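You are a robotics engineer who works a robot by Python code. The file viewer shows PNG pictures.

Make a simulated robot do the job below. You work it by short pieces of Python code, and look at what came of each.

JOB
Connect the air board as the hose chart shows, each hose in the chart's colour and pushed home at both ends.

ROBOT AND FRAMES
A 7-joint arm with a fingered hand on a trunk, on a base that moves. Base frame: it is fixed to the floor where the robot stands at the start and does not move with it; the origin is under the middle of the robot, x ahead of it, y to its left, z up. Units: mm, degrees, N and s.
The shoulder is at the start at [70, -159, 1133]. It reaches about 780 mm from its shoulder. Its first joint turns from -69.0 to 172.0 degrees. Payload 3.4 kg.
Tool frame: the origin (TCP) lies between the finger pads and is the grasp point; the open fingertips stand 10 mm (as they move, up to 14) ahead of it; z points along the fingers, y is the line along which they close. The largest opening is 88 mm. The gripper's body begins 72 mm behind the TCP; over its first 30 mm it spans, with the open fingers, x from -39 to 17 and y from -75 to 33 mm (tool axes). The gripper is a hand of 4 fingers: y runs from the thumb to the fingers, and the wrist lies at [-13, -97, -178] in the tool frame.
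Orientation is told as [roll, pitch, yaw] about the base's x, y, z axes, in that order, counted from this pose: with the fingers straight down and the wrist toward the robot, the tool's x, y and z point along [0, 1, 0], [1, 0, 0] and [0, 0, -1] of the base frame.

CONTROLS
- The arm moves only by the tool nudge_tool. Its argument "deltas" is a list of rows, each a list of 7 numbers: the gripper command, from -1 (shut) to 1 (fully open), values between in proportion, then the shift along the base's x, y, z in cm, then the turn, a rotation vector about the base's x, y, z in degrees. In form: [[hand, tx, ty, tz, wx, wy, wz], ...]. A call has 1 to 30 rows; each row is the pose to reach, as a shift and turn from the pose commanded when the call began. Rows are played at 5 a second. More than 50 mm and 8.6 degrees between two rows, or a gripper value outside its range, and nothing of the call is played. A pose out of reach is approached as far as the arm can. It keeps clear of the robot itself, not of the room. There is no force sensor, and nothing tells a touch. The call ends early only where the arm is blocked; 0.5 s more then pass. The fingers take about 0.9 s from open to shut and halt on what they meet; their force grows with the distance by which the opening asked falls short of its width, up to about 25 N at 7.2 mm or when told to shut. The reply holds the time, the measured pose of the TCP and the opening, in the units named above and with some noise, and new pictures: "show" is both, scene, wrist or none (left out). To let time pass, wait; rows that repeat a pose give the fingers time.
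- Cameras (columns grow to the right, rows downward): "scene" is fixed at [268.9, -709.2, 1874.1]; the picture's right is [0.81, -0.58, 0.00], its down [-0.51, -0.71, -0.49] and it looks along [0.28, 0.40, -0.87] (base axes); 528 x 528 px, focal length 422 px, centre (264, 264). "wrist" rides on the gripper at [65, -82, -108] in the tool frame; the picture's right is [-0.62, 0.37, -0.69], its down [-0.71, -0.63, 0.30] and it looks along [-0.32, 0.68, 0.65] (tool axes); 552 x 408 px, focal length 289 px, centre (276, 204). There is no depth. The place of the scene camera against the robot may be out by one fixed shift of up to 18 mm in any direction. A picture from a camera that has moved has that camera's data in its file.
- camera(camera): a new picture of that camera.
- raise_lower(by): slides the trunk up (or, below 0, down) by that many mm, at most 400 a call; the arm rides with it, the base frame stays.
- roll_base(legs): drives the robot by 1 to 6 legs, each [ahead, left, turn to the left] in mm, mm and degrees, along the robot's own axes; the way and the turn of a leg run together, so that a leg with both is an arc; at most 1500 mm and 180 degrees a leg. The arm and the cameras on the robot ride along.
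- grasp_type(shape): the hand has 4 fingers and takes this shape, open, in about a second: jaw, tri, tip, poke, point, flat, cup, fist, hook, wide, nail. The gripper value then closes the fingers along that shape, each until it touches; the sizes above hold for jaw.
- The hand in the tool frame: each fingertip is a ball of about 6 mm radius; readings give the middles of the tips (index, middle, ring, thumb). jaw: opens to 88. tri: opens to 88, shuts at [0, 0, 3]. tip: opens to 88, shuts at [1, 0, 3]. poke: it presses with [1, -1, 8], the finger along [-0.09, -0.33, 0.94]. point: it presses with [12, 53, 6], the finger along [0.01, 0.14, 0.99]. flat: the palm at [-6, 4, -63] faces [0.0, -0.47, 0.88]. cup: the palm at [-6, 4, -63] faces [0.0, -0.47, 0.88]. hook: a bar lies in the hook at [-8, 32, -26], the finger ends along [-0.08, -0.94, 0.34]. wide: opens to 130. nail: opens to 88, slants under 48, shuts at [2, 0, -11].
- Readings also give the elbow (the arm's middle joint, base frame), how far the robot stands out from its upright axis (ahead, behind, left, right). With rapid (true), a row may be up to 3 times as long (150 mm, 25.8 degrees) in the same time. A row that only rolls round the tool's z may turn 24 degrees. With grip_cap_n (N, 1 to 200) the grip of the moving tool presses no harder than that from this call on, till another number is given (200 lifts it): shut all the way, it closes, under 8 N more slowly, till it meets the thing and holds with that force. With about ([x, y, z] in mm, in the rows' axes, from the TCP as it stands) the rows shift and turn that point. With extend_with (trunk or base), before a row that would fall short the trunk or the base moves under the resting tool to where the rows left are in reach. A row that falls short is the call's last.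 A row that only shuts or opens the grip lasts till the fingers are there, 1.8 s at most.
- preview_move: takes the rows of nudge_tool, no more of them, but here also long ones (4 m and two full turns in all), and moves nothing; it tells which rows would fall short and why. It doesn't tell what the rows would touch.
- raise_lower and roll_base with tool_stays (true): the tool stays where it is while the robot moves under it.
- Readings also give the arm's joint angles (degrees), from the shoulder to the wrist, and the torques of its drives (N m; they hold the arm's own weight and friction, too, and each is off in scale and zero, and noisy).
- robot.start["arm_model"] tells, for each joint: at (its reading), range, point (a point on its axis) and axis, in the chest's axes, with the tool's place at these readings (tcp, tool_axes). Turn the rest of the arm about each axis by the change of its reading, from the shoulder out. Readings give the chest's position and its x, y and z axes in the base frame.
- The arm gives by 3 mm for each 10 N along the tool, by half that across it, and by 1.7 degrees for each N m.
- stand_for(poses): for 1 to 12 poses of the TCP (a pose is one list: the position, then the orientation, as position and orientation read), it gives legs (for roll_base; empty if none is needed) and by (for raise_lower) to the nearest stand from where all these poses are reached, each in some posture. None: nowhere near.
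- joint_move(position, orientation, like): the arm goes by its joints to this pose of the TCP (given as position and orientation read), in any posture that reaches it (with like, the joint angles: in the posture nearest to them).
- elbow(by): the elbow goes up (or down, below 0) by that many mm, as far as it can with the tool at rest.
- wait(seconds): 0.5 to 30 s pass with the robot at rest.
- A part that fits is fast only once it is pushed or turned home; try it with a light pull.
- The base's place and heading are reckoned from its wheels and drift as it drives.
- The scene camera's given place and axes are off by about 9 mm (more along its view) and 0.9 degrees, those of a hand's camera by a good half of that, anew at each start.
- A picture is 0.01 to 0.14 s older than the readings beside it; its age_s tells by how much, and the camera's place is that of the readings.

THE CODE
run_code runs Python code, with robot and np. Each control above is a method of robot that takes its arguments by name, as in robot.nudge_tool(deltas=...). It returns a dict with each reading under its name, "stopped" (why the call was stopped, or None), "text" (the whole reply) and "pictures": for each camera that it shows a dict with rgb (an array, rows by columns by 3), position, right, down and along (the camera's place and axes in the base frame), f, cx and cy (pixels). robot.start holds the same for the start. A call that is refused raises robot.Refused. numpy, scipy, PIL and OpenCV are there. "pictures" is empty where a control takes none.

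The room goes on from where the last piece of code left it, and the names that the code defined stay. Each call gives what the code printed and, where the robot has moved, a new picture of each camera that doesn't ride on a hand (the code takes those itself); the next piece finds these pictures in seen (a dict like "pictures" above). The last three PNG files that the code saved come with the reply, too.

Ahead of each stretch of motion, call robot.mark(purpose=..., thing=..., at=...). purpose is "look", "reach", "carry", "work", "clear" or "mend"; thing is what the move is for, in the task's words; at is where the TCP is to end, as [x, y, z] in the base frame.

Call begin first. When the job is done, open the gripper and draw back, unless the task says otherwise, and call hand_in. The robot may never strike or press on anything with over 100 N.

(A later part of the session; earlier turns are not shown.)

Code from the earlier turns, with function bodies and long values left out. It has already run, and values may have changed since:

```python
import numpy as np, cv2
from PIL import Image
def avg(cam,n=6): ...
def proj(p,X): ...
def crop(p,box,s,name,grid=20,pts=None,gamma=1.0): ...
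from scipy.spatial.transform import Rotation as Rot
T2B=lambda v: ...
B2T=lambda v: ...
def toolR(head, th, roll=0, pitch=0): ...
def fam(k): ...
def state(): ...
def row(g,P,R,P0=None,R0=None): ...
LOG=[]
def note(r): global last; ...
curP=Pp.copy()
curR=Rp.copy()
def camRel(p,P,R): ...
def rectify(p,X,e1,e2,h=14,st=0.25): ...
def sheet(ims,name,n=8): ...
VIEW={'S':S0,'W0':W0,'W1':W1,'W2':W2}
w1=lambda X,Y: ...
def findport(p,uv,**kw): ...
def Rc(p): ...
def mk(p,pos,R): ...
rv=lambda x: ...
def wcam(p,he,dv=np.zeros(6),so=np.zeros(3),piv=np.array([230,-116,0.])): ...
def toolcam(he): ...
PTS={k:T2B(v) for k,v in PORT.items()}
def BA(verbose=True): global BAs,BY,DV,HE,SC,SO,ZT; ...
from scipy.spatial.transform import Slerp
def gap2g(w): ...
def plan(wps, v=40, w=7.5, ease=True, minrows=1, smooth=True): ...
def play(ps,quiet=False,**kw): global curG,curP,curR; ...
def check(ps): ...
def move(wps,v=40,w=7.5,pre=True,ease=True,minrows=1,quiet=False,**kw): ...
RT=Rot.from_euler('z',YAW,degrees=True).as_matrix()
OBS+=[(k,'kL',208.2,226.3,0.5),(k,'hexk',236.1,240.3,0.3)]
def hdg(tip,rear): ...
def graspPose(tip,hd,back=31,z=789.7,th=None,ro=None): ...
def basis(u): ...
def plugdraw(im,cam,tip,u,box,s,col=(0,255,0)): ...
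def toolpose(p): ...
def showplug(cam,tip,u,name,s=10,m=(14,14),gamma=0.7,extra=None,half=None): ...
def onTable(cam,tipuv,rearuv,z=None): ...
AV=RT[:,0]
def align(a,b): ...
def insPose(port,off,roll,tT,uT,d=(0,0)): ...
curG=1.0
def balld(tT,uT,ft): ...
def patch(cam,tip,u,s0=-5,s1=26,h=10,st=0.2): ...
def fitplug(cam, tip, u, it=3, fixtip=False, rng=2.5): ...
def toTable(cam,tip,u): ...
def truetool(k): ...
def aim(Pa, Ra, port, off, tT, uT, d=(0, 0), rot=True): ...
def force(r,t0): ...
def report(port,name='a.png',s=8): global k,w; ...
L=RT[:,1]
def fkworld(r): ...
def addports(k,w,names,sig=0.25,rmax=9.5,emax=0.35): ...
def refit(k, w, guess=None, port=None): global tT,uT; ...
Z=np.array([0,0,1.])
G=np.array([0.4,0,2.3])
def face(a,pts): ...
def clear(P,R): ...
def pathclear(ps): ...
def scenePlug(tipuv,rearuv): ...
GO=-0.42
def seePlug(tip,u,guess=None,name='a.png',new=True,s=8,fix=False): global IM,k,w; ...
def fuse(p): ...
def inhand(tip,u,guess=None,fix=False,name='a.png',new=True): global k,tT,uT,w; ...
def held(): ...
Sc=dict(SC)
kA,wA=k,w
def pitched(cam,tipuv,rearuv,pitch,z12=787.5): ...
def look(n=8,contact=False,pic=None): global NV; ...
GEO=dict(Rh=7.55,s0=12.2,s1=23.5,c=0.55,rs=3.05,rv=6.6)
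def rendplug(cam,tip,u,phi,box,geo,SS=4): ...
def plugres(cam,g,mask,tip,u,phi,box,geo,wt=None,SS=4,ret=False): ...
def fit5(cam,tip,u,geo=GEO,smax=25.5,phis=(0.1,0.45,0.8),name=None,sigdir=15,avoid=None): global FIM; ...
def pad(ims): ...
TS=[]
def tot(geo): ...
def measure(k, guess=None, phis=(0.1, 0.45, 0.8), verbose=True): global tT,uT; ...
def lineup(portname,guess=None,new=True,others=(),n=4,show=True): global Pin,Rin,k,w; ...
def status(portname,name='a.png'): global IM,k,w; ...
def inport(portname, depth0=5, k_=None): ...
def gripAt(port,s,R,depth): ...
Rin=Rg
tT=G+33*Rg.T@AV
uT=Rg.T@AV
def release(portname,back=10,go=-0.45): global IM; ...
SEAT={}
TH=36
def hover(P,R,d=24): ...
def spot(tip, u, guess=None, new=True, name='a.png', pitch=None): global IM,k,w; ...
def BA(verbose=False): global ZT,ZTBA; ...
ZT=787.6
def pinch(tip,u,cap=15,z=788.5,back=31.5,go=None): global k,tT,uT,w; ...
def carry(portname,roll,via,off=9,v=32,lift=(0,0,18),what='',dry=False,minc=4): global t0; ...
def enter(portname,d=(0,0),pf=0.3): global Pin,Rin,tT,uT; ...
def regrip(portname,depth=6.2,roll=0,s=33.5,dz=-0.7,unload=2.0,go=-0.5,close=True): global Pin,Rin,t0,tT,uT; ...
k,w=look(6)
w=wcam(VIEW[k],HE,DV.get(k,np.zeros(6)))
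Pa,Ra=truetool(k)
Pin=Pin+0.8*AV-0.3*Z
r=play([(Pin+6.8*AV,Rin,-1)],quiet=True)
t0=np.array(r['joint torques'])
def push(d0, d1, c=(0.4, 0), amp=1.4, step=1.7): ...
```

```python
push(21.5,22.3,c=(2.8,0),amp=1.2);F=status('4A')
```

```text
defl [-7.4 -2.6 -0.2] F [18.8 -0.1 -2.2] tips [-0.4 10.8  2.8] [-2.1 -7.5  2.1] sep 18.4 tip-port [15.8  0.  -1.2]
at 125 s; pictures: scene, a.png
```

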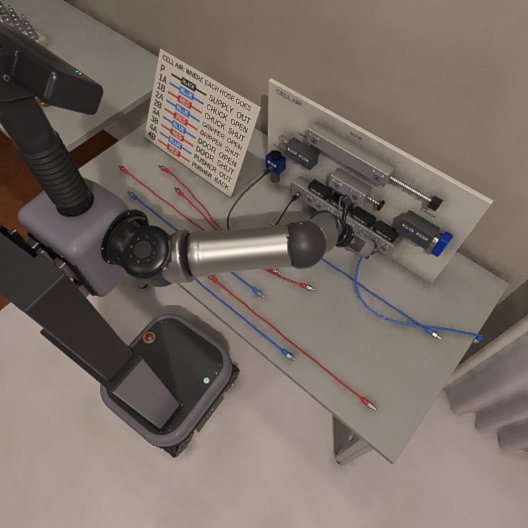

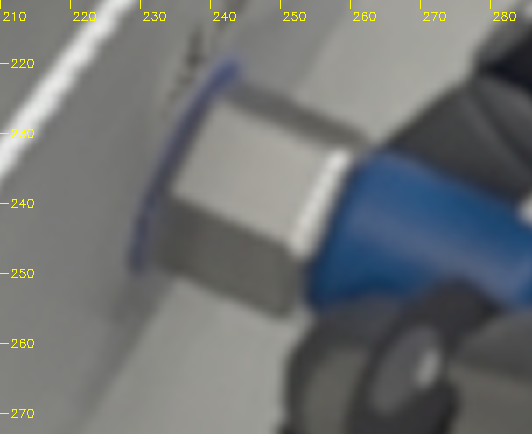

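```python
Pin=Pin
def release(portname,back=10,go=-0.48,side=-1.5):
    global IM
    robot.mark(purpose='clear',thing='plug in port '+portname,at=[float(x) for x in curP-(back+12)*AV+25*Z])
    P0=curP-back*AV+side*L
    play([(P0+2*AV,curR,-1),(P0,curR,go),(P0-2*AV+3*Z,curR,go)],quiet=True)
    k,w=look(6);c=proj(w,PTS[portname]);IM=crop(w,(int(c[0]-26),int(c[1]-24),int(c[0]+50),int(c[1]+38)),6,None,grid=10,gamma=0.65)
    SEAT[portname]=IM;Image.fromarray(IM).save('c.png');return k,w
k,w=release('4A')
def reach(tip,u,via,what,d=24,side=0,v=38,dry=False,minc=4,lift=(-20,0,30)):
    P,R=graspPose(tip,hdg(tip,tip-u),z=788.5,back=31.5);sl=Slerp([0,1],Rot.from_matrix([curR,R]))
    wps=[(curP+T2B(lift),curR,GO)]+[(T2B(p),sl(s).as_matrix(),GO) for p,s in via]+[(hover(P,R,d+35)+side*AV,sl(0.93).as_matrix(),GO),(hover(P,R,d)+side*AV,R,GO)]
    ps=plan(wps,v=v);c=pathclear(ps);t=check(ps);print(len(ps),'rows',c,clear(P,R),t)
    if dry: return ps
    assert c[0]>minc and 'fall short' not in t
    robot.mark(purpose='reach',thing=what,at=[float(x) for x in P]);return play(ps)
tip=T2B([690,-272,ZT]);u=RT@np.array([0,1.,0])
reach(tip,u,[([715,-450,885],0.45)],'left plug of the second blue hose')
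tip,u=spot(tip,u)
```

```text
15 rows (33.2, 'cam', 'pusher') (61.9, 'knuck', 'manifold') every row is in reach
t 129.7 tcp [ 688.9 -319.9  808.5] err [ 0.3 -0.6  0.6] 0.3 gap 27.2 q [85, 69, 51, 103, -40, 8, -10]
plug [ 689.7 -272.4  787.6] hd 90.1 moved [-0.3 -0.4  0. ] fit 0.58 pitch -0.4
at 130 s; pictures: scene, c.png, a.png
```

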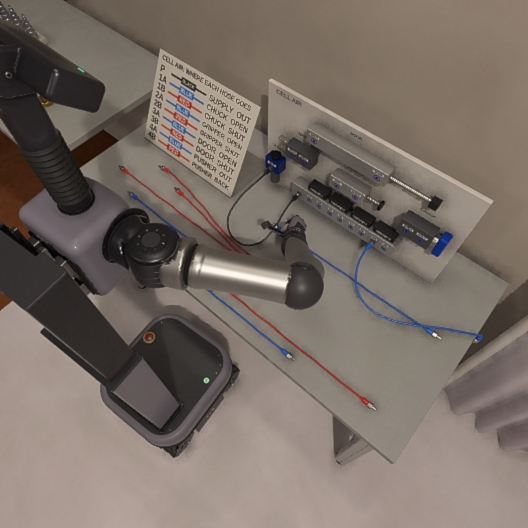

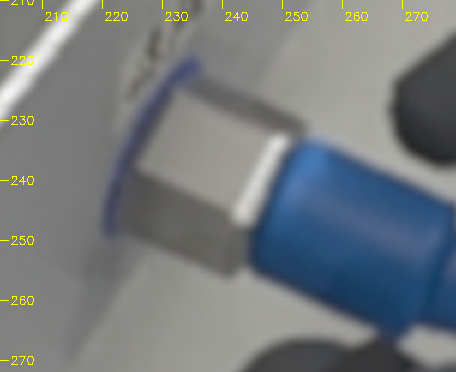

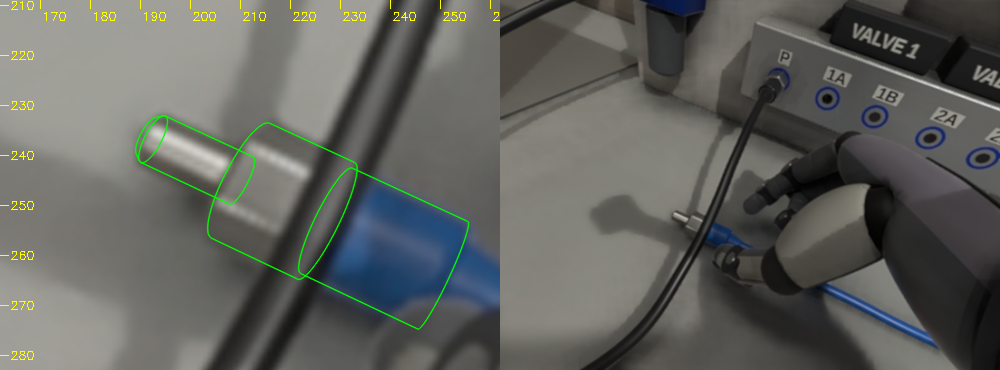

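```python
addports(k,w,['1A','1B','2A','2B'],sig=0.2);BA();print(HE.round(2),round(ZTBA,2),B2T(PTS['3A']).round(1))
pinch(tip,u,z=788.2)
carry('3A',0,[([672,-345,835],0.2),([660,-390,865],0.6),([690,-450,868],0.9)],lift=(-3,-14,14),what='blue hose plug to port 3A')
lineup('3A',others=['3B'])
```

```text
1A [-0.6  0.3] 0.01 ; 1B [-1.   0.2] 0.02 ; 2A [-1.3  0.3] 0.01 ; 2B [-1.5  0.3] 0.03 ; 
[-0.3   2.73 -1.02 -0.15 -0.11 -0.07] 787.55 [ 792.  -486.   852.1]
defl [-0.7  0.8  1.4] fit 0.24 tT [25.2 -1.5 20.8] [0.807 0.009 0.591] [(30.2, 10.4), (28.9, 9.3)] ball z [788.4, 788.8] [0.9 8.7 2.7] [  2.9 -10.9   2.5]
15 rows (40.9, 'thumb', 'manifold') every row is in reach
t 135.8 tcp [ 749.7 -487.6  855.2] err [-0.7  0.1  1.2] 0.2 gap 7.4 q [101, 58, 42, 102, 34, 71, -3]
held
3A [-0.5  0.3] 0.08 ; 3B [-0.5  0.4] 0.11 ; 
fit 0.28 dir [ 0.992 -0.021  0.121] s 29.5 axis above tips -2.3 lean 29.5 tips [1.  9.  4.3] [  3.7 -11.5   2.4]
tip-port [-8.6 -1.4  2.6] port [ 792. -486.  852.]
at 137 s; pictures: scene, b.png, a.png
```

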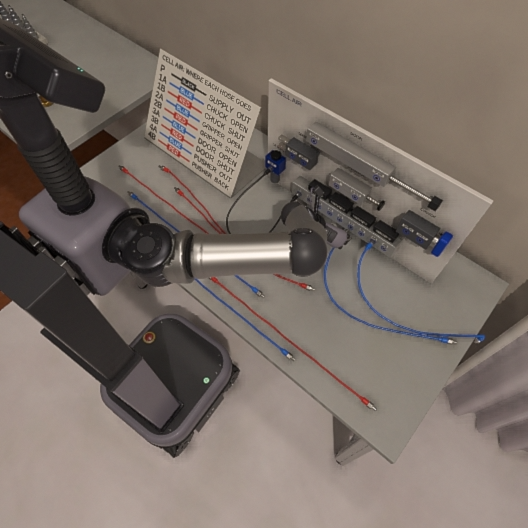

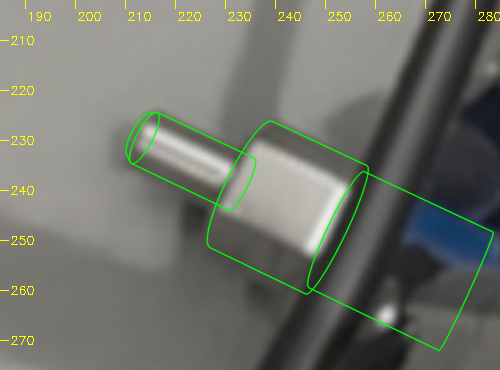

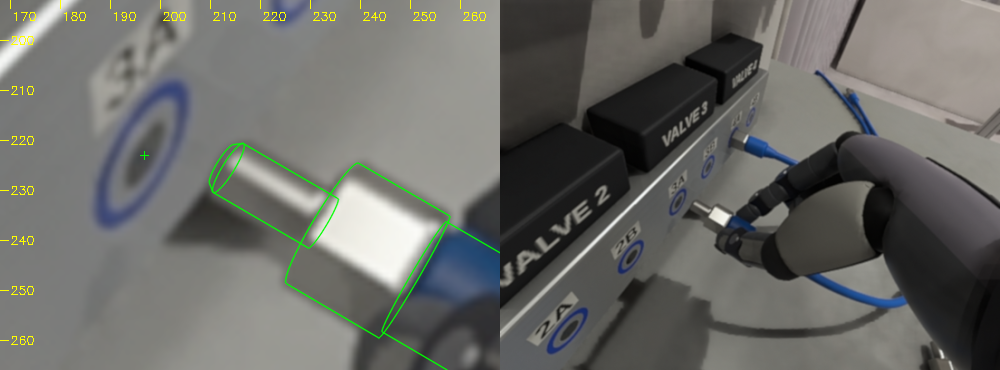

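```python
def enter(portname,d=(0,0),pf=0.3,dend=10):
    global Pin,Rin,tT,uT
    Pa,Ra=truetool(k);X=PTS[portname]+d[0]*L+d[1]*Z
    f=np.array(VIEW[k]['read']['fingertips']);s=(tT-(f[0]+f[3])/2)@uT;gT=tT-s*uT
    P0=curP+(X-Ra@tT-Pa);R0=curR
    rot=B2T(Rot.from_matrix(align(Ra@uT,AV)).as_rotvec(degrees=True));A=rv(T2B([0,rot[1]*pf,rot[2]]))
    Rin=A@curR;Pin=curP+(X-s*AV-A@Ra@gT-Pa)
    gap=-(Pa+Ra@tT-PTS[portname])@AV
    sl=Slerp([0,1],Rot.from_matrix([R0,Rin]));mix=lambda s,x:(P0+(Pin-P0)*s+x*AV,sl(s).as_matrix(),-1)
    ps=([mix(0,-4)] if gap>6 else [])+[mix(0,-1.5),mix(0,1.5),mix(0.4,4.2),mix(0.8,7.2),mix(1,dend)]
    robot.mark(purpose='work',thing='push the plug home in port '+portname,at=[float(x) for x in Pin+13*AV])
    uT=(A@Ra).T@AV;tT=gT+s*uT
    return play(ps,quiet=True)
enter('3A');F=status('3A')
```

```text
defl [-2.4 -1.4  3.2] F [4.9 2.6 0. ] tips [6.8 7.6 3.3] [  1.8 -11.3   1.4] sep 19.6 tip-port [ 8.  -1.3  2.5]
at 139 s; pictures: scene, a.png
```

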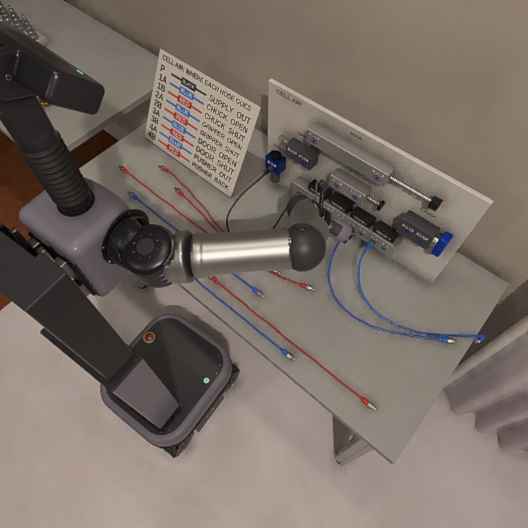

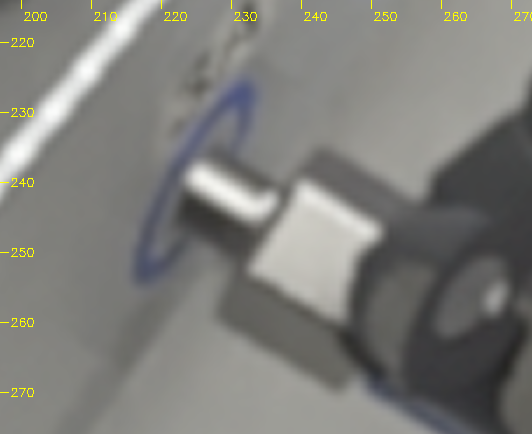

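```python
def centre(portname,depth,roll=0,others=(),unload=3.0):
    global k,w
    regrip(portname,depth=depth,roll=roll,close=False,unload=unload)
    k,w=look(4);addports(k,w,list(others))
    if any(o[0]==k for o in OBS): BA()
    w=wcam(VIEW[k],HE,DV.get(k,np.zeros(6)));Pa,Ra=truetool(k);print('tips-port',B2T(Pa+Ra@G-PTS[portname]).round(1))
    showplug(w,PTS[portname]+depth*AV,AV,'a.png',s=6,extra=[proj(w,PTS[portname]),proj(toolcam(HE),G)])
centre('3A',4.7,others=['3B','2B'])
```

```text
[0.5, 16.9, 3.0] [-0.6, -18.7, 2.9]
3B [-0.4  0.4] 0.21 ; 2B [-0.8  0.8] 0.11 ; 
tips-port [-29.4  -0.6   0.1]
at 140 s; pictures: scene, a.png
```

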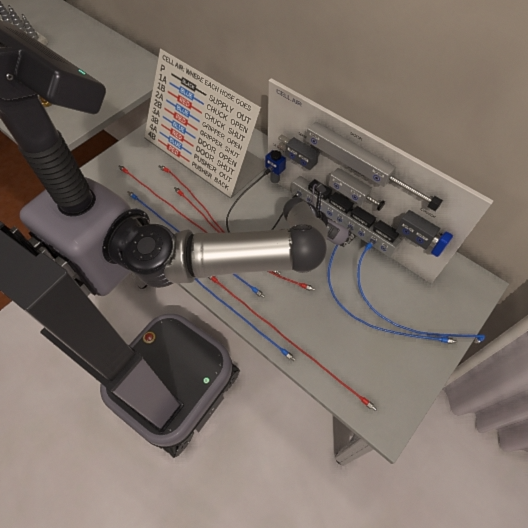

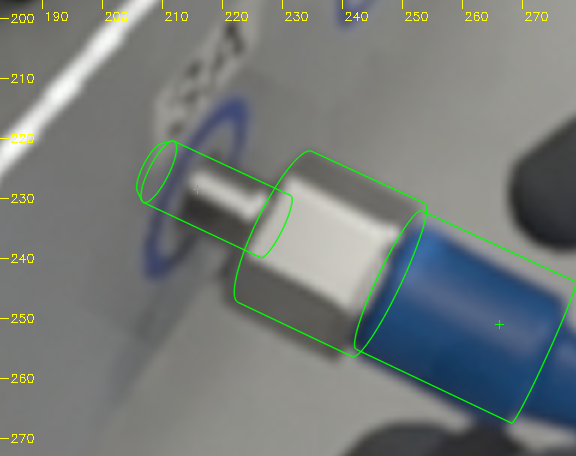

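```python
def seat(portname,depth,adj=(0,0,0),dend=23,cl=2.0,close=True):
    # Pin+depth is the unloaded pose with the tips on the sleeve
    global Pin,t0
    Pin=Pin+T2B(adj)
    robot.mark(purpose='work',thing='push the plug home in port '+portname,at=[float(x) for x in Pin+13*AV])
    if close:
        r=play([(Pin+depth*AV,Rin,-0.5)]*int(np.linalg.norm(Pin+depth*AV-curP)>0.4)+[(Pin+depth*AV,Rin,-1)],quiet=True,grip_cap_n=200);t0=np.array(r['joint torques'])
    ps=[(Pin+9*AV+0.3*cl*L,Rin,-1),(Pin+12.5*AV+0.6*cl*L,Rin,-1),(Pin+15.5*AV+0.9*cl*L,Rin,-1)]
    ds=np.linspace(17,dend,5)
    ps+=[(Pin+d*AV+cl*L+1.3*(np.cos(1.45*i)*L+np.sin(1.45*i)*Z),Rin,-1) for i,d in enumerate(ds)]+[(Pin+dend*AV+cl*L,Rin,-1)]
    play(ps,quiet=True);return status(portname)
Pin=curP-5.5*AV
F=seat('3A',5.5,adj=(1.3,0.4,-0.7))
```

```text
defl [-5.3 -1.3  7.1] F [ 13.9   1.3 -12.2] tips [1.6 6.4 3. ] [-5.  -6.5 -0.1] sep 14.8 tip-port [18.2  0.9  5.9]
at 144 s; pictures: scene, a.png
```

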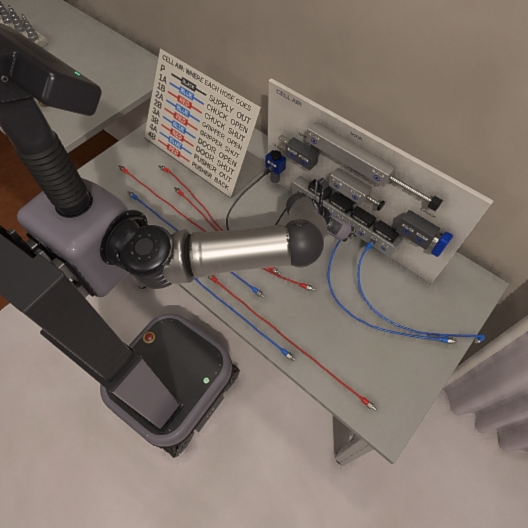

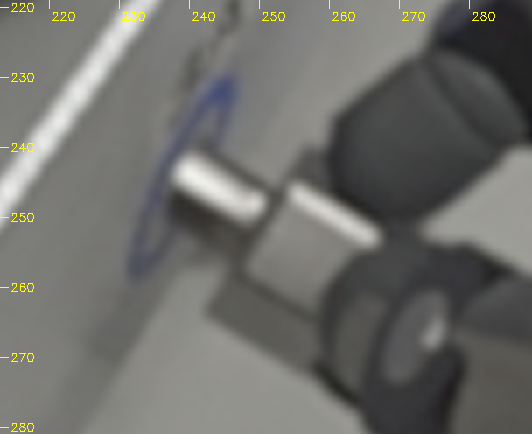

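```python
robot.mark(purpose='mend',thing='blue plug in port 3A: pinch again on its axis',at=[float(x) for x in gripAt(PTS['3A'],33.5,curR,5.5)])
play([(curP-6*AV+5*Z-1.5*L,curR,-1)],quiet=True)
def centre(portname,depth,roll=0,others=(),unload=3.0,dz=-1.4):
    global k,w
    regrip(portname,depth=depth,roll=roll,close=False,unload=unload,dz=dz,s=33)
    k,w=look(4);addports(k,w,list(others))
    if any(o[0]==k for o in OBS): BA()
    w=wcam(VIEW[k],HE,DV.get(k,np.zeros(6)));Pa,Ra=truetool(k);print('tips-port',B2T(Pa+Ra@G-PTS[portname]).round(1))
    showplug(w,PTS[portname]+depth*AV,AV,'a.png',s=6,extra=[proj(w,PTS[portname]),proj(toolcam(HE),G)])
centre('3A',5.5,others=['3B','2B'])
```

```text
[0.8, 17.6, 3.2] [-0.7, -17.8, 1.8]
3B [0.8 0.1] 0.23 ; 2B [1.  0.1] 0.12 ; 
tips-port [-27.2   0.7  -1.2]
at 146 s; pictures: scene, a.png
```

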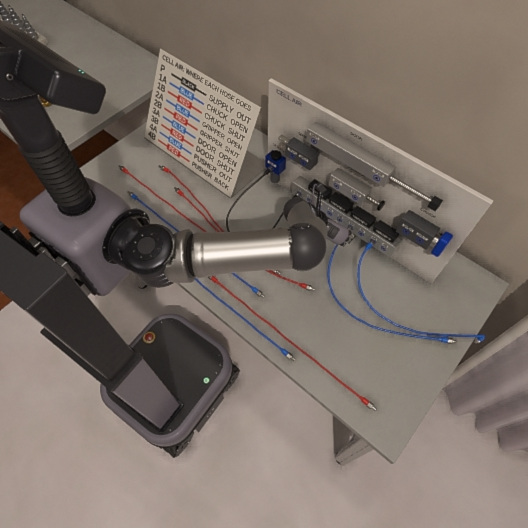

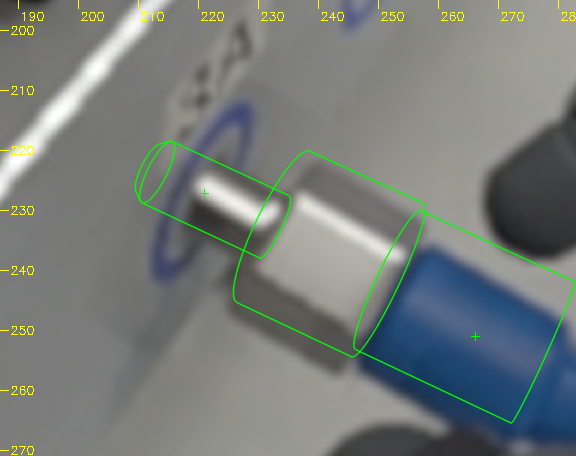

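```python
def axpose(d,roll,c=(0,0),yaw=0):
    # tool pose for push depth d, rolled about the plug's axis (which passes through GA in the tool)
    A=rv(AV*roll);Y=rv(Z*yaw);Gp=Pin+Rin@GA
    R=A@Y@Rin;return Gp+d*AV+c[0]*L+c[1]*Z-R@GA,R,-1
robot.mark(purpose='work',thing='push the plug home in port 3A',at=[float(x) for x in Pin+13*AV])
Pg=curP-2.7*Z
r=play([(Pg,Rin,-0.5),(Pg,Rin,-1)],quiet=True,grip_cap_n=200);print(r['fingertips'][0],r['fingertips'][3])
Pin=curP-5.3*AV+3.2*Z-0.5*L;GA=G+Rin.T@(0.7*Z)
r=play([axpose(5.3,0),axpose(5.3,0)],quiet=True);t0=np.array(r['joint torques'])
ims=[];status('3A',None);ims.append(IM)
r=play([axpose(d,ro,(0.4,0)) for d,ro in [(8,0),(11,0),(13,7),(14,0),(14.5,-7),(15,0)]],quiet=True)
status('3A',None);ims.append(IM);Image.fromarray(np.hstack(ims)).save('a.png')
```

```text
[0.8, 9.4, 3.4] [-0.5, -9.7, 1.8]
defl [-0.1  1.1 -1.1] F [0. 0. 0.] tips [0.8 9.4 3.4] [-0.5 -9.7  1.8] sep 19.2 tip-port [ 5.5  0.6 -2. ]
defl [-5.9 -1.8  0.4] F [10.   2.2 -0.7] tips [ 0.7 10.4  2.7] [-1.8 -8.6  0.9] sep 19.2 tip-port [ 9.3 -2.1 -0.6]
at 150 s; pictures: scene, a.png
```

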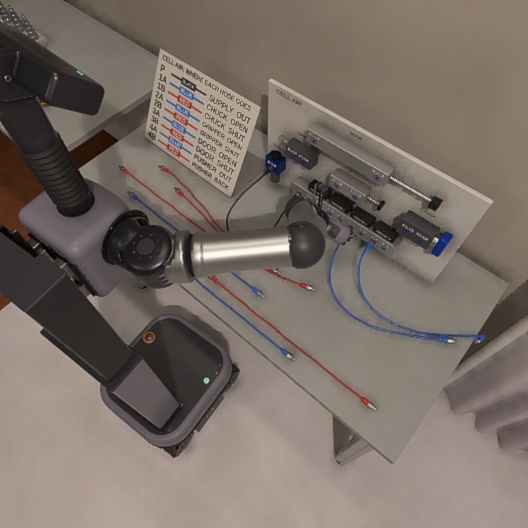

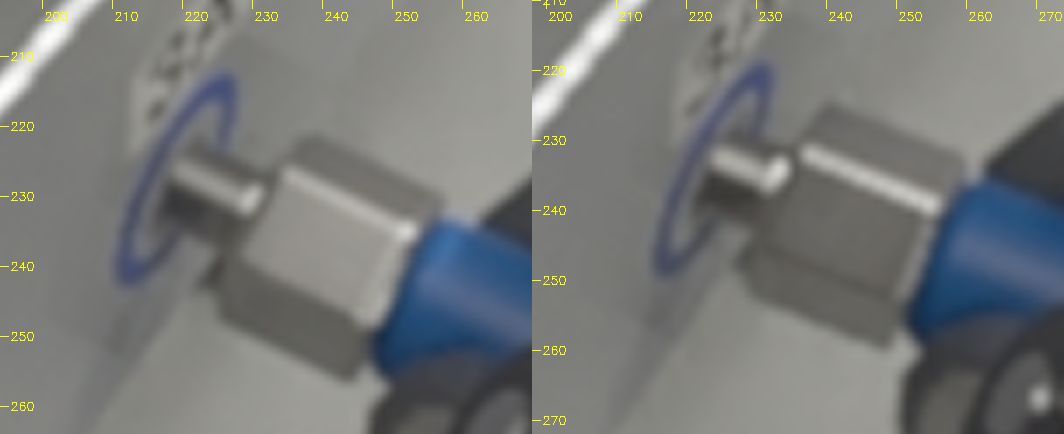

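```python
r=play([axpose(d,ro,(cl,0)) for d,ro,cl in [(15.5,0,2.8),(17,7,3.5),(18,0,3.8),(18.5,-7,3.8),(19,0,3.8)]],quiet=True)
status('3A',None);ims.append(IM);Image.fromarray(np.hstack(ims[-2:])).save('a.png')
```

```text
defl [-4.9 -2.7  0.9] F [12.3  2.6 -1.4] tips [ 0.7 10.4  2.7] [ 0.1 -8.9  1.1] sep 19.4 tip-port [14.3  0.5 -0. ]
at 151 s; pictures: scene, a.png
```

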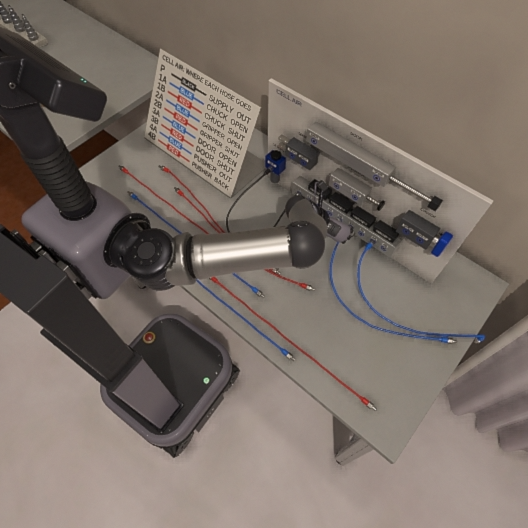

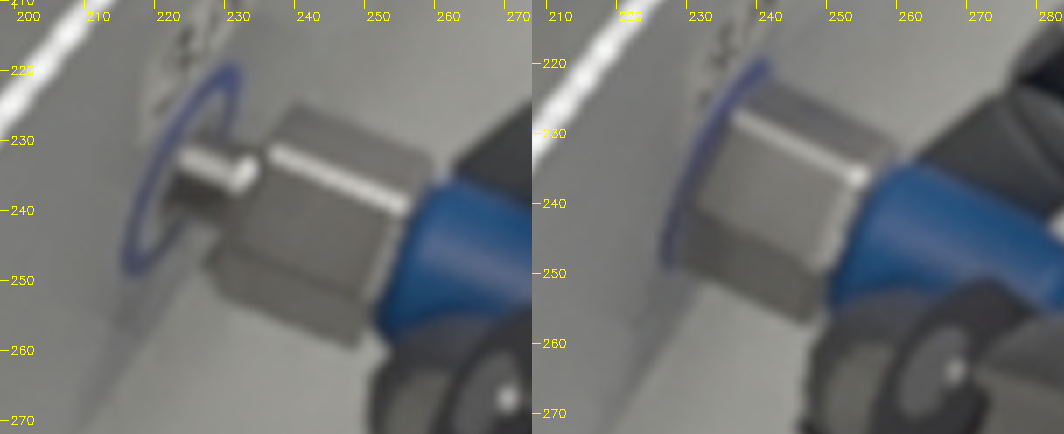

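```python
r=play([axpose(21.5,0,(4.2,0))],quiet=True);status('3A',None);i0=IM
k,w=release('3A',back=10,side=-3.5)
Image.fromarray(np.hstack([SEAT[p] if p!='P' else cv2.resize(SEAT[p],(456,372)) for p in ['P','4A','3A']])).save('c.png')
def scene(box,s,name='b.png',pts=None):
    global Sc
    Sa=avg('scene',8);Sc=dict(SC);Sc['rgb']=Sa['rgb'];crop(Sc,box,s,name,gamma=0.8,grid=10,pts=pts)
scene((215,235,335,315),8)
```

```text
defl [-7.  -3.   0.7] F [15.8  2.5 -1.9] tips [ 0.7 10.4  2.7] [ 0.1 -8.9  1.1] sep 19.4 tip-port [14.8  0.6 -0.3]
at 153 s; pictures: scene, c.png, b.png
```

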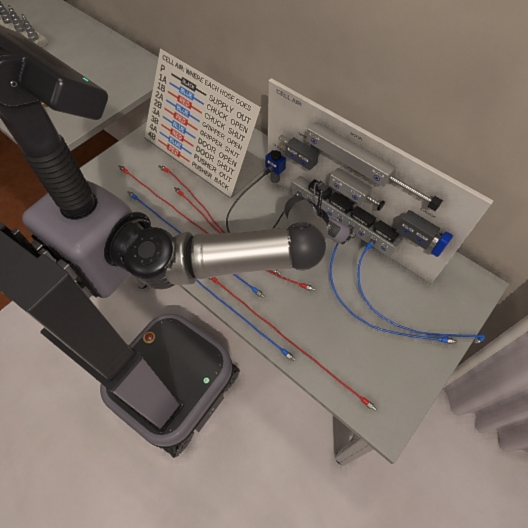

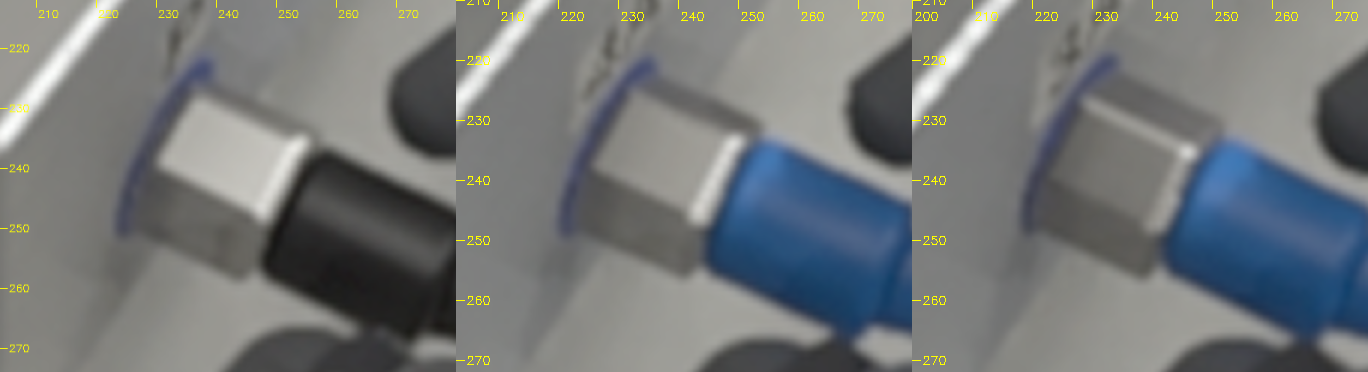

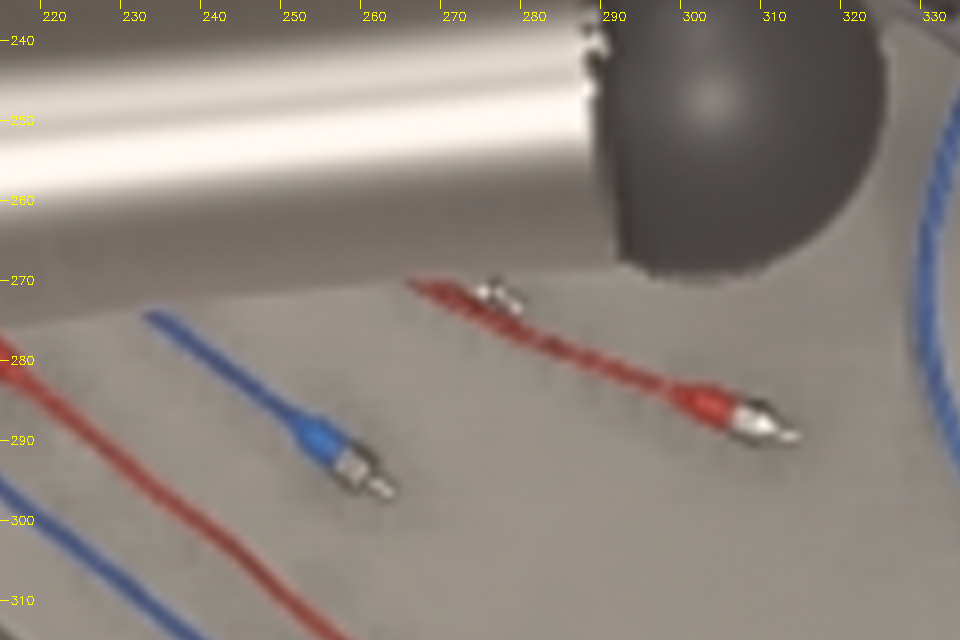

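```python
tip,u,hd=scenePlug((314.8,289.6),(296,283.7));print(B2T(tip).round(1),hd)
reach(tip,u,[([690,-470,890],0.35)],'right plug of a red hose')
tip,u=spot(tip,u)
```

```text
[ 591.9 -513.9  787.6] -69.33549314125867
12 rows (34.0, 'cam', 'pusher') (113.7, 'cam', 'manifold') every row is in reach
t 155.5 tcp [ 575.6 -468.9  809.4] err [-0.9  0.1  1.5] 0.1 gap 23.3 q [88, 48, 50, 98, 83, 102, 49]
plug [ 592.3 -513.9  787.6] hd -74.5 moved [ 0.4 -0.   0. ] fit 0.14 pitch 0.6
at 156 s; pictures: scene, a.png
```

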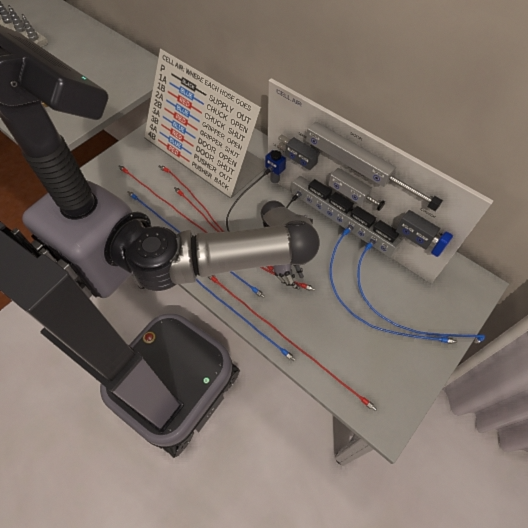

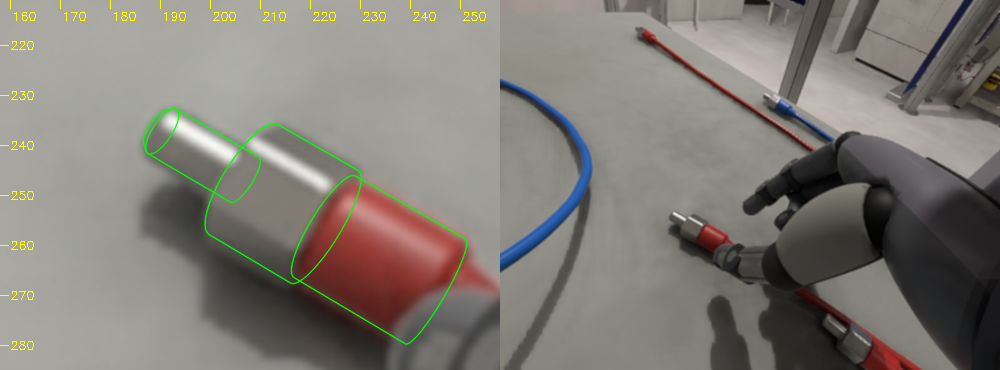

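```python
pinch(tip,u,z=787.6)
carry('2B',0,[([600,-480,870],0.25),([670,-462,880],0.75)],lift=(2,0,20),what='red hose plug to port 2B')
lineup('2B',others=['2A'])
```

```text
defl [ 0.1 -0.6  1.4] fit 0.21 tT [26.6 -2.3 20.9] [0.809 0.007 0.588] [(31.8, 10.9), (30.3, 10.0)] ball z [787.1, 788.3] [0.2 8.3 3.1] [  2.9 -12.4   2.2]
12 rows (41.8, 'thumb', 'manifold') every row is in reach
t 161.0 tcp [ 749.1 -448.3  853. ] err [-0.3  0.3 -0.3] 0.2 gap 6.6 q [111, 45, 28, 104, 44, 69, 7]
held
2B [0.6 0.8] 0.08 ; 2A [0.7 0.7] 0.07 ; 
fit 0.15 dir [ 0.977 -0.112  0.182] s 29.6 axis above tips -3.1 lean 25.4 tips [1.3 7.6 4.2] [  4.3 -12.2   3.2]
tip-port [-8.5 -3.3  2.5] port [ 792.2 -446.1  852. ]
at 161 s; pictures: scene, b.png, a.png
```

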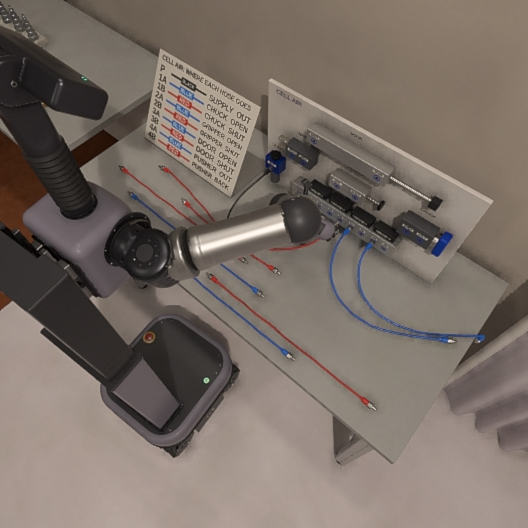

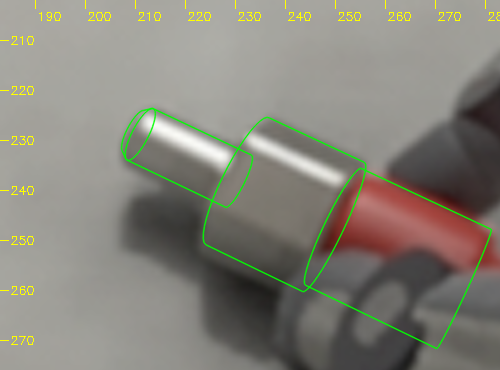

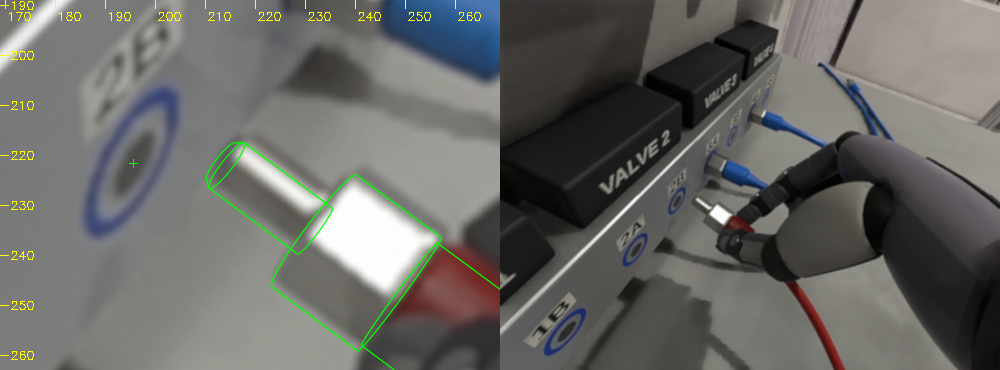

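```python
def enter(portname,d=(-0.4,-0.6),pf=0.3,dend=8.5,cl=0.8):
    global Pin,Rin,tT,uT
    Pa,Ra=truetool(k);X=PTS[portname]+d[0]*L+d[1]*Z
    f=np.array(VIEW[k]['read']['fingertips']);s=(tT-(f[0]+f[3])/2)@uT;gT=tT-s*uT
    rot=B2T(Rot.from_matrix(align(Ra@uT,AV)).as_rotvec(degrees=True));A0=rv(T2B([0,rot[1]*pf,rot[2]]))
    if np.linalg.norm([rot[1]*pf,rot[2]])>8: A0=rv(Rot.from_matrix(A0).as_rotvec(degrees=True)*8/np.linalg.norm([rot[1]*pf,rot[2]]))
    P0=curP+(X-Ra@tT-Pa);R0=curR
    Rin=A0@curR;Pin=curP+(X-s*AV-A0@Ra@gT-Pa)
    gap=-(Pa+Ra@tT-PTS[portname])@AV
    sl=Slerp([0,1],Rot.from_matrix([R0,Rin]));mix=lambda s,x,c=0:(P0+(Pin-P0)*s+x*AV+c*L,sl(s).as_matrix(),-1)
    ps=([mix(0,-4)] if gap>6 else [])+[mix(0,-1.5),mix(0,1.3),mix(0.4,3.2),mix(0.8,5.5,cl/2),mix(1,dend,cl)]
    robot.mark(purpose='work',thing='push the plug home in port '+portname,at=[float(x) for x in Pin+13*AV])
    uT=(A0@Ra).T@AV;tT=gT+s*uT
    return play(ps,quiet=True)
enter('2B');F=status('2B')
```

```text
defl [-2.3 -0.7  0.4] F [ 5.1  0.5 -0.7] tips [1.  7.9 3.2] [  2.  -11.8   2.6] sep 19.7 tip-port [ 5.8 -0.6 -0.2]
at 164 s; pictures: scene, a.png
```

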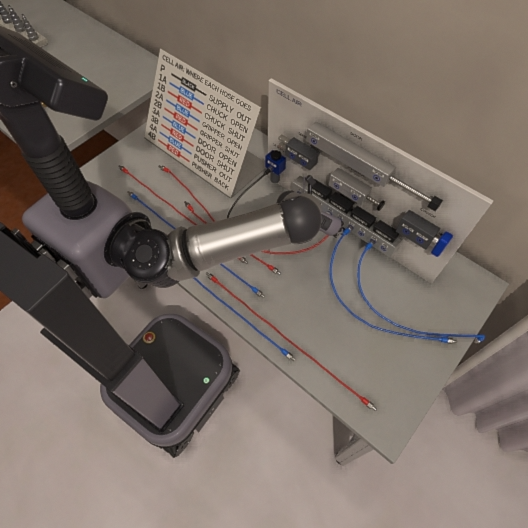

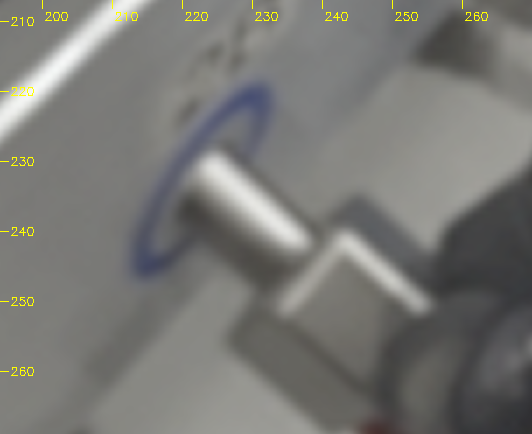

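```python
k,w=look(4,contact=True)
crop(w,(190,195,330,310),7,'a.png',grid=10,gamma=0.6)
print([(l['clock'],l['fingertips'][1][2],l['finger_gap']) for l in LOG[-5:]])
```

```text
[(152.6, -47.0, 22.5), (155.5, -40.1, 23.3), (158.0, -44.2, 7.0), (161.0, -48.3, 6.6), (163.1, -48.3, 7.5)]
at 164 s; pictures: a.png
```

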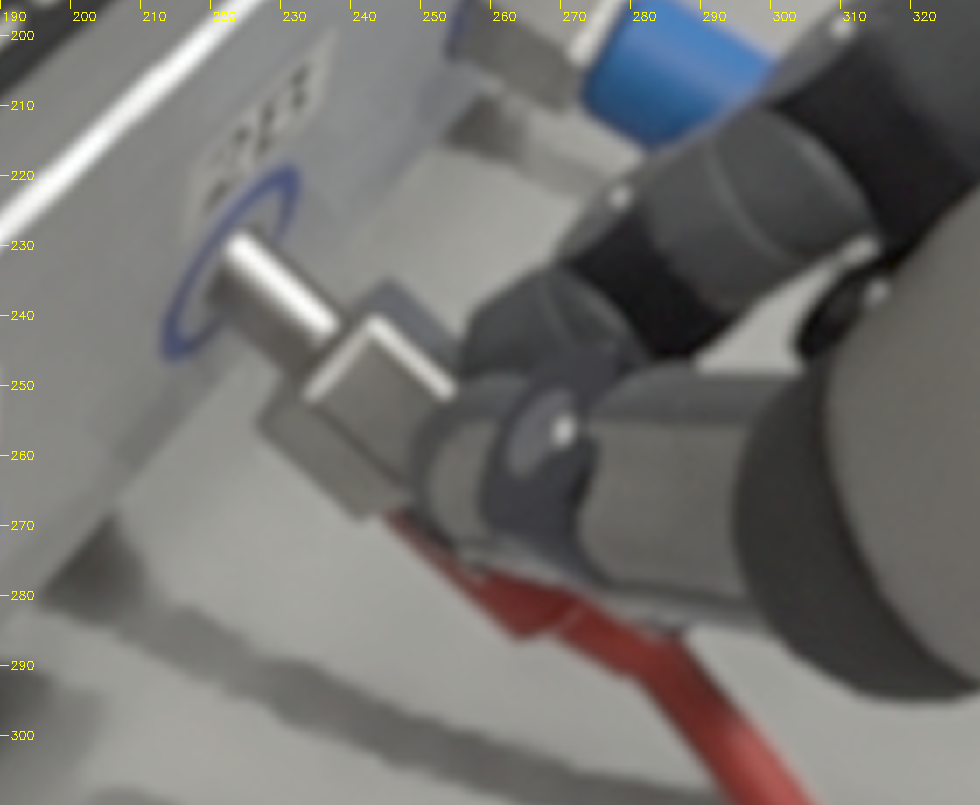

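```python
robot.mark(purpose='mend',thing='red plug hanging in the mouth of 2B: pinch again',at=[float(x) for x in curP-12*Z])
r=play([(curP,curR,-0.38)],quiet=True);print(r['fingertips'])
k,w=look(6);addports(k,w,['2A']);BA();w=wcam(VIEW[k],HE,DV.get(k,np.zeros(6)))
for pit,yw in [(15,-10),(25,-5),(35,0)]:
    uu=RT@Rot.from_euler('yz',[-pit,yw],degrees=True).apply([1,0,0]);t2,u2,c,x=fit5(w,PTS['2B']+1*uu,uu,GEO);print(round(c,2),B2T(u2).round(3),B2T(t2-PTS['2B']).round(1))
im=showplug(w,t2,u2,None,s=7,half=(55,45),extra=[proj(w,PTS['2B'])])
Image.fromarray(im).save('a.png')
```

```text
[[0.2, 19.3, 3.2], [-6.9, -2.8, -40.4], [-21.3, -6.6, -47.1], [-0.2, -20.3, 2.1]]
2A [-0.7  1. ] 0.12 ; 
0.23 [ 0.977 -0.149  0.154] [ 1.7  1.9 -2.6]
0.23 [ 0.91  -0.185  0.371] [ 1.6 -1.3 -0.8]
0.16 [0.738 0.03  0.674] [-0.4  0.9  2.2]
at 165 s; pictures: scene, a.png
```

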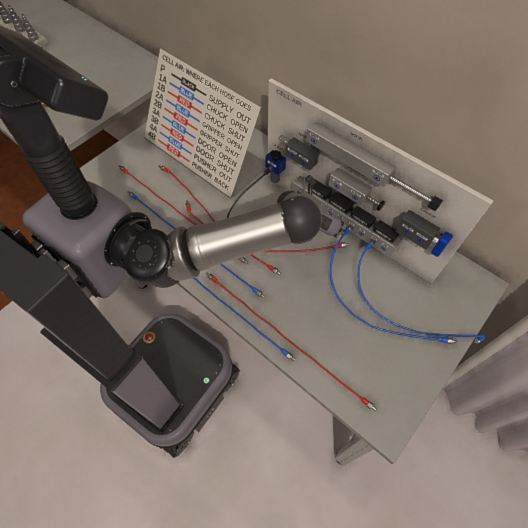

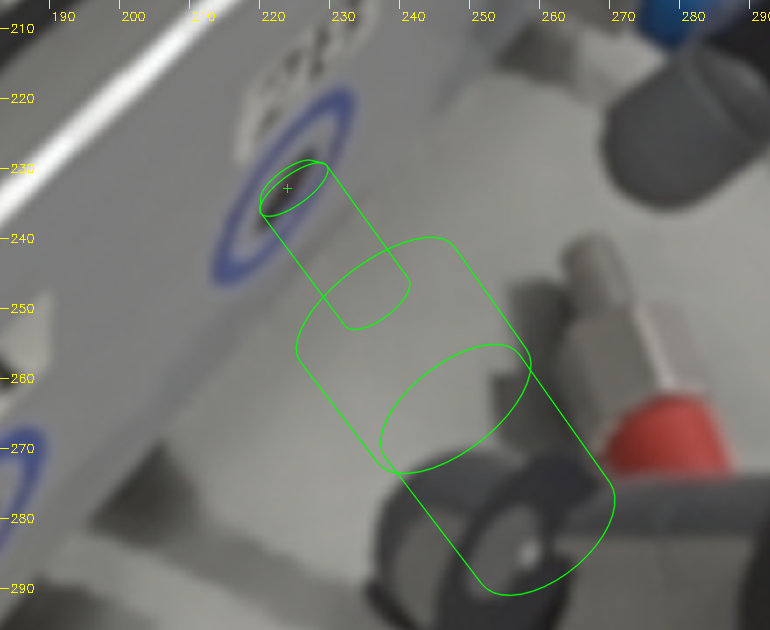

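```python
def worldroll(cam,t_,u_,phi):
    v=cam['position']-(t_-18*u_);e1=v-(v@u_)*u_;e1/=np.linalg.norm(e1);e2=np.cross(u_,e1)
    vert=np.cos(phi)*e1+np.sin(phi)*e2;up=Z-(Z@u_)*u_;up/=np.linalg.norm(up)
    return np.degrees(np.arctan2(vert@np.cross(u_,up),vert@up))%60
for nm,(cam,t_,u_,ph) in zip(['pinched1','W4','W6','W39','pinched2'],TS): print(nm,round(worldroll(cam,t_,u_,ph),1))
cam=wcam(VIEW[kA],HE);t_,u_=pitched(cam,(203.5,258.3),(252.5,271.5),-8);t2,u2,c,x=fit5(cam,t_,u_,GEO);print('P drop',round(worldroll(cam,t2,u2,x[4]),1),c,B2T(u2).round(2))
cam=wcam(VIEW['W8'],HE);t_,u_=onTable(cam,(296.5,400.5),(318.5,337));t2,u2,c,x=fit5(cam,t_,u_,GEO);print('W8',round(worldroll(cam,t2,u2,x[4]),1),c)
t_,u_=onTable(w,(266,241.5),(279,270));t2,u2,c,x=fit5(w,t_,u_,GEO,sigdir=5,name='b.png');print('now',round(worldroll(w,t2,u2,x[4]),1),c,B2T(u2).round(2))
tip,u=toTable(w,t2,u2);print(B2T(tip).round(1),hdg(tip,tip-u))
scene((240,200,380,300),7,'a.png')
for th in (36,42,48):
    for bk in (18,31): print(th,bk,clear(*graspPose(tip,hdg(tip,tip-u),z=788,back=bk,th=th)))
```

```text
pinched1 6.3
W4 57.0
W6 55.9
W39 59.0
pinched2 4.0
P drop 16.0 0.12353679754324369 [ 0.98  0.16 -0.11]
Traceback (most recent call last):
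  File "code65", line 75, in fit5
    cs=[solve(np.array([0,0,0,0,p]),4) for p in phis];cs.sort(key=lambda c:c[0]);c,x,mask=solve(cs[0][1],10)
        ~~~~~^^^^^^^^^^^^^^^^^^^^^^^^^
  File "code65", line 68, in solve
    r0=f(x);wt=1/np.sqrt(1+(r0/8)**2);r0=f(x,wt)
  File "code65", line 67, in <lambda>
    mask=mkmask(*pose(x));f=lambda z,wt=None:plugres(cam,g,mask,*pose(z),z[4],box,geo,wt)
                                             ~~~~~~~^^^^^^^^^^^^^^^^^^^^^^^^^^^^^^^^^^^^^
  File "code65", line 44, in plugres
    idx=(np.arange(H*SS)[:,None]//SS*Wd+np.arange(Wd*SS)[None]//SS)*51+lab
        ~~~~~~~~~~~~~~~~~~~~~~~~~~~~~~~~~~~~~~~~~~~~~~~~~~~~~~~~~~~~~~^~~~
ValueError: operands could not be broadcast together with shapes (224,172) (248,172)
at 165 s; pictures: none, as the robot has not moved
```

```python
import inspect
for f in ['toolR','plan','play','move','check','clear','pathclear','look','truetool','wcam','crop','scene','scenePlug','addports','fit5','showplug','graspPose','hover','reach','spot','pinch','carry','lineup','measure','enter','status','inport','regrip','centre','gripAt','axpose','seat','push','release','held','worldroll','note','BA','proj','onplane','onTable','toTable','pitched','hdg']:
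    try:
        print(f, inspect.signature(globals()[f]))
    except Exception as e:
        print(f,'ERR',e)
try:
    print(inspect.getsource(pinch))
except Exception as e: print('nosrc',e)
print(curP,curG,toTable(curP) if 'toTable' in globals() else None)
```

```text
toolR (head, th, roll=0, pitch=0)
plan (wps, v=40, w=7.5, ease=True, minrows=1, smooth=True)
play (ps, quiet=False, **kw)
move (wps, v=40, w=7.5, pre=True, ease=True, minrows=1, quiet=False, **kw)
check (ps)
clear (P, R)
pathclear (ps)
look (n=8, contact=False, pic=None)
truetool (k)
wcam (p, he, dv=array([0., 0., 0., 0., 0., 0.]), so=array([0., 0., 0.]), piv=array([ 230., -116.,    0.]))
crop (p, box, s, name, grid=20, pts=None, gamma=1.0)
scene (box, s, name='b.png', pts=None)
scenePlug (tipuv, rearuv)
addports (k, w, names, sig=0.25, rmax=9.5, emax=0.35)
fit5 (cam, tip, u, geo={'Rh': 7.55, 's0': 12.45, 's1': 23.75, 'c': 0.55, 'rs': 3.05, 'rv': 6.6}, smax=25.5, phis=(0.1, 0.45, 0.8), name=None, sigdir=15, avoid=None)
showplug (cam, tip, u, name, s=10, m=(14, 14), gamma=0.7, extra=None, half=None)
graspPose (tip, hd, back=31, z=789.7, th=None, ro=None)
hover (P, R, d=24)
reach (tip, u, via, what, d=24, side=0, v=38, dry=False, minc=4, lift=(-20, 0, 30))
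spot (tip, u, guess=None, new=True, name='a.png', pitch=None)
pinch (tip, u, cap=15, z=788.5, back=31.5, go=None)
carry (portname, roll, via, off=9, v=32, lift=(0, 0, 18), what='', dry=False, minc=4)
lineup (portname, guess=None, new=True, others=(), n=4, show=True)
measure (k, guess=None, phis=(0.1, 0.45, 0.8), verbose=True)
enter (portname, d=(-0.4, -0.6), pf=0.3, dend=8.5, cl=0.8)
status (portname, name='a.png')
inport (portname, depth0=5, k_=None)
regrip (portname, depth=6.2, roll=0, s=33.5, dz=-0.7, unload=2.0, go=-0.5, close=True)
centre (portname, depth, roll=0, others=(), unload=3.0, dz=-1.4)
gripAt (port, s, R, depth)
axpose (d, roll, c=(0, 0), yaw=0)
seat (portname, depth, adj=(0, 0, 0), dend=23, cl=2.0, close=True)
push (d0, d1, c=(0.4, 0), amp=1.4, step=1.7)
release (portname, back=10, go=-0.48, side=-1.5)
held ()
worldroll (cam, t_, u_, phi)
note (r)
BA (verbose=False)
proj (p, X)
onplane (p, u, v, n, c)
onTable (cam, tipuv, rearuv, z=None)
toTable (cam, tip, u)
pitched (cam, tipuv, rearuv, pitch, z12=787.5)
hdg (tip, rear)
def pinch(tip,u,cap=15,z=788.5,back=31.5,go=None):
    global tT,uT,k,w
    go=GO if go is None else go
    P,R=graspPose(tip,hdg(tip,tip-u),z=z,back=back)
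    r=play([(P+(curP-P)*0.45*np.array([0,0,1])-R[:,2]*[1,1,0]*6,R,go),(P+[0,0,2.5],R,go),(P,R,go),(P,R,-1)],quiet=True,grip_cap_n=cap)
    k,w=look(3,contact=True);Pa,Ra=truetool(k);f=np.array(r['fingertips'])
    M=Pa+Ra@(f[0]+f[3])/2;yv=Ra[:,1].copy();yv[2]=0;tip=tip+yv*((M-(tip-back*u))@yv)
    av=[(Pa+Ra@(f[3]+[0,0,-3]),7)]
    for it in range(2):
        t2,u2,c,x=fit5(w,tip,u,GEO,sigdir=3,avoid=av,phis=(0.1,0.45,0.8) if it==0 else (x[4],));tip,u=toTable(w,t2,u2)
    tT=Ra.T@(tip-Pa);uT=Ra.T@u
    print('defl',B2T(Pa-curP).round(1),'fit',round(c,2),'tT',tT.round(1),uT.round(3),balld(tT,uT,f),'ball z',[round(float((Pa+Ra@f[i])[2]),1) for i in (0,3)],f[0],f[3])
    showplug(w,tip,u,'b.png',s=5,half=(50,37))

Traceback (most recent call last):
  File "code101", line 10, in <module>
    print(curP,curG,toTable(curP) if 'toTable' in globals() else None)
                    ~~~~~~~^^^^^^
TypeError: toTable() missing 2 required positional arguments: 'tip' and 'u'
at 165 s; pictures: none, as the robot has not moved
```

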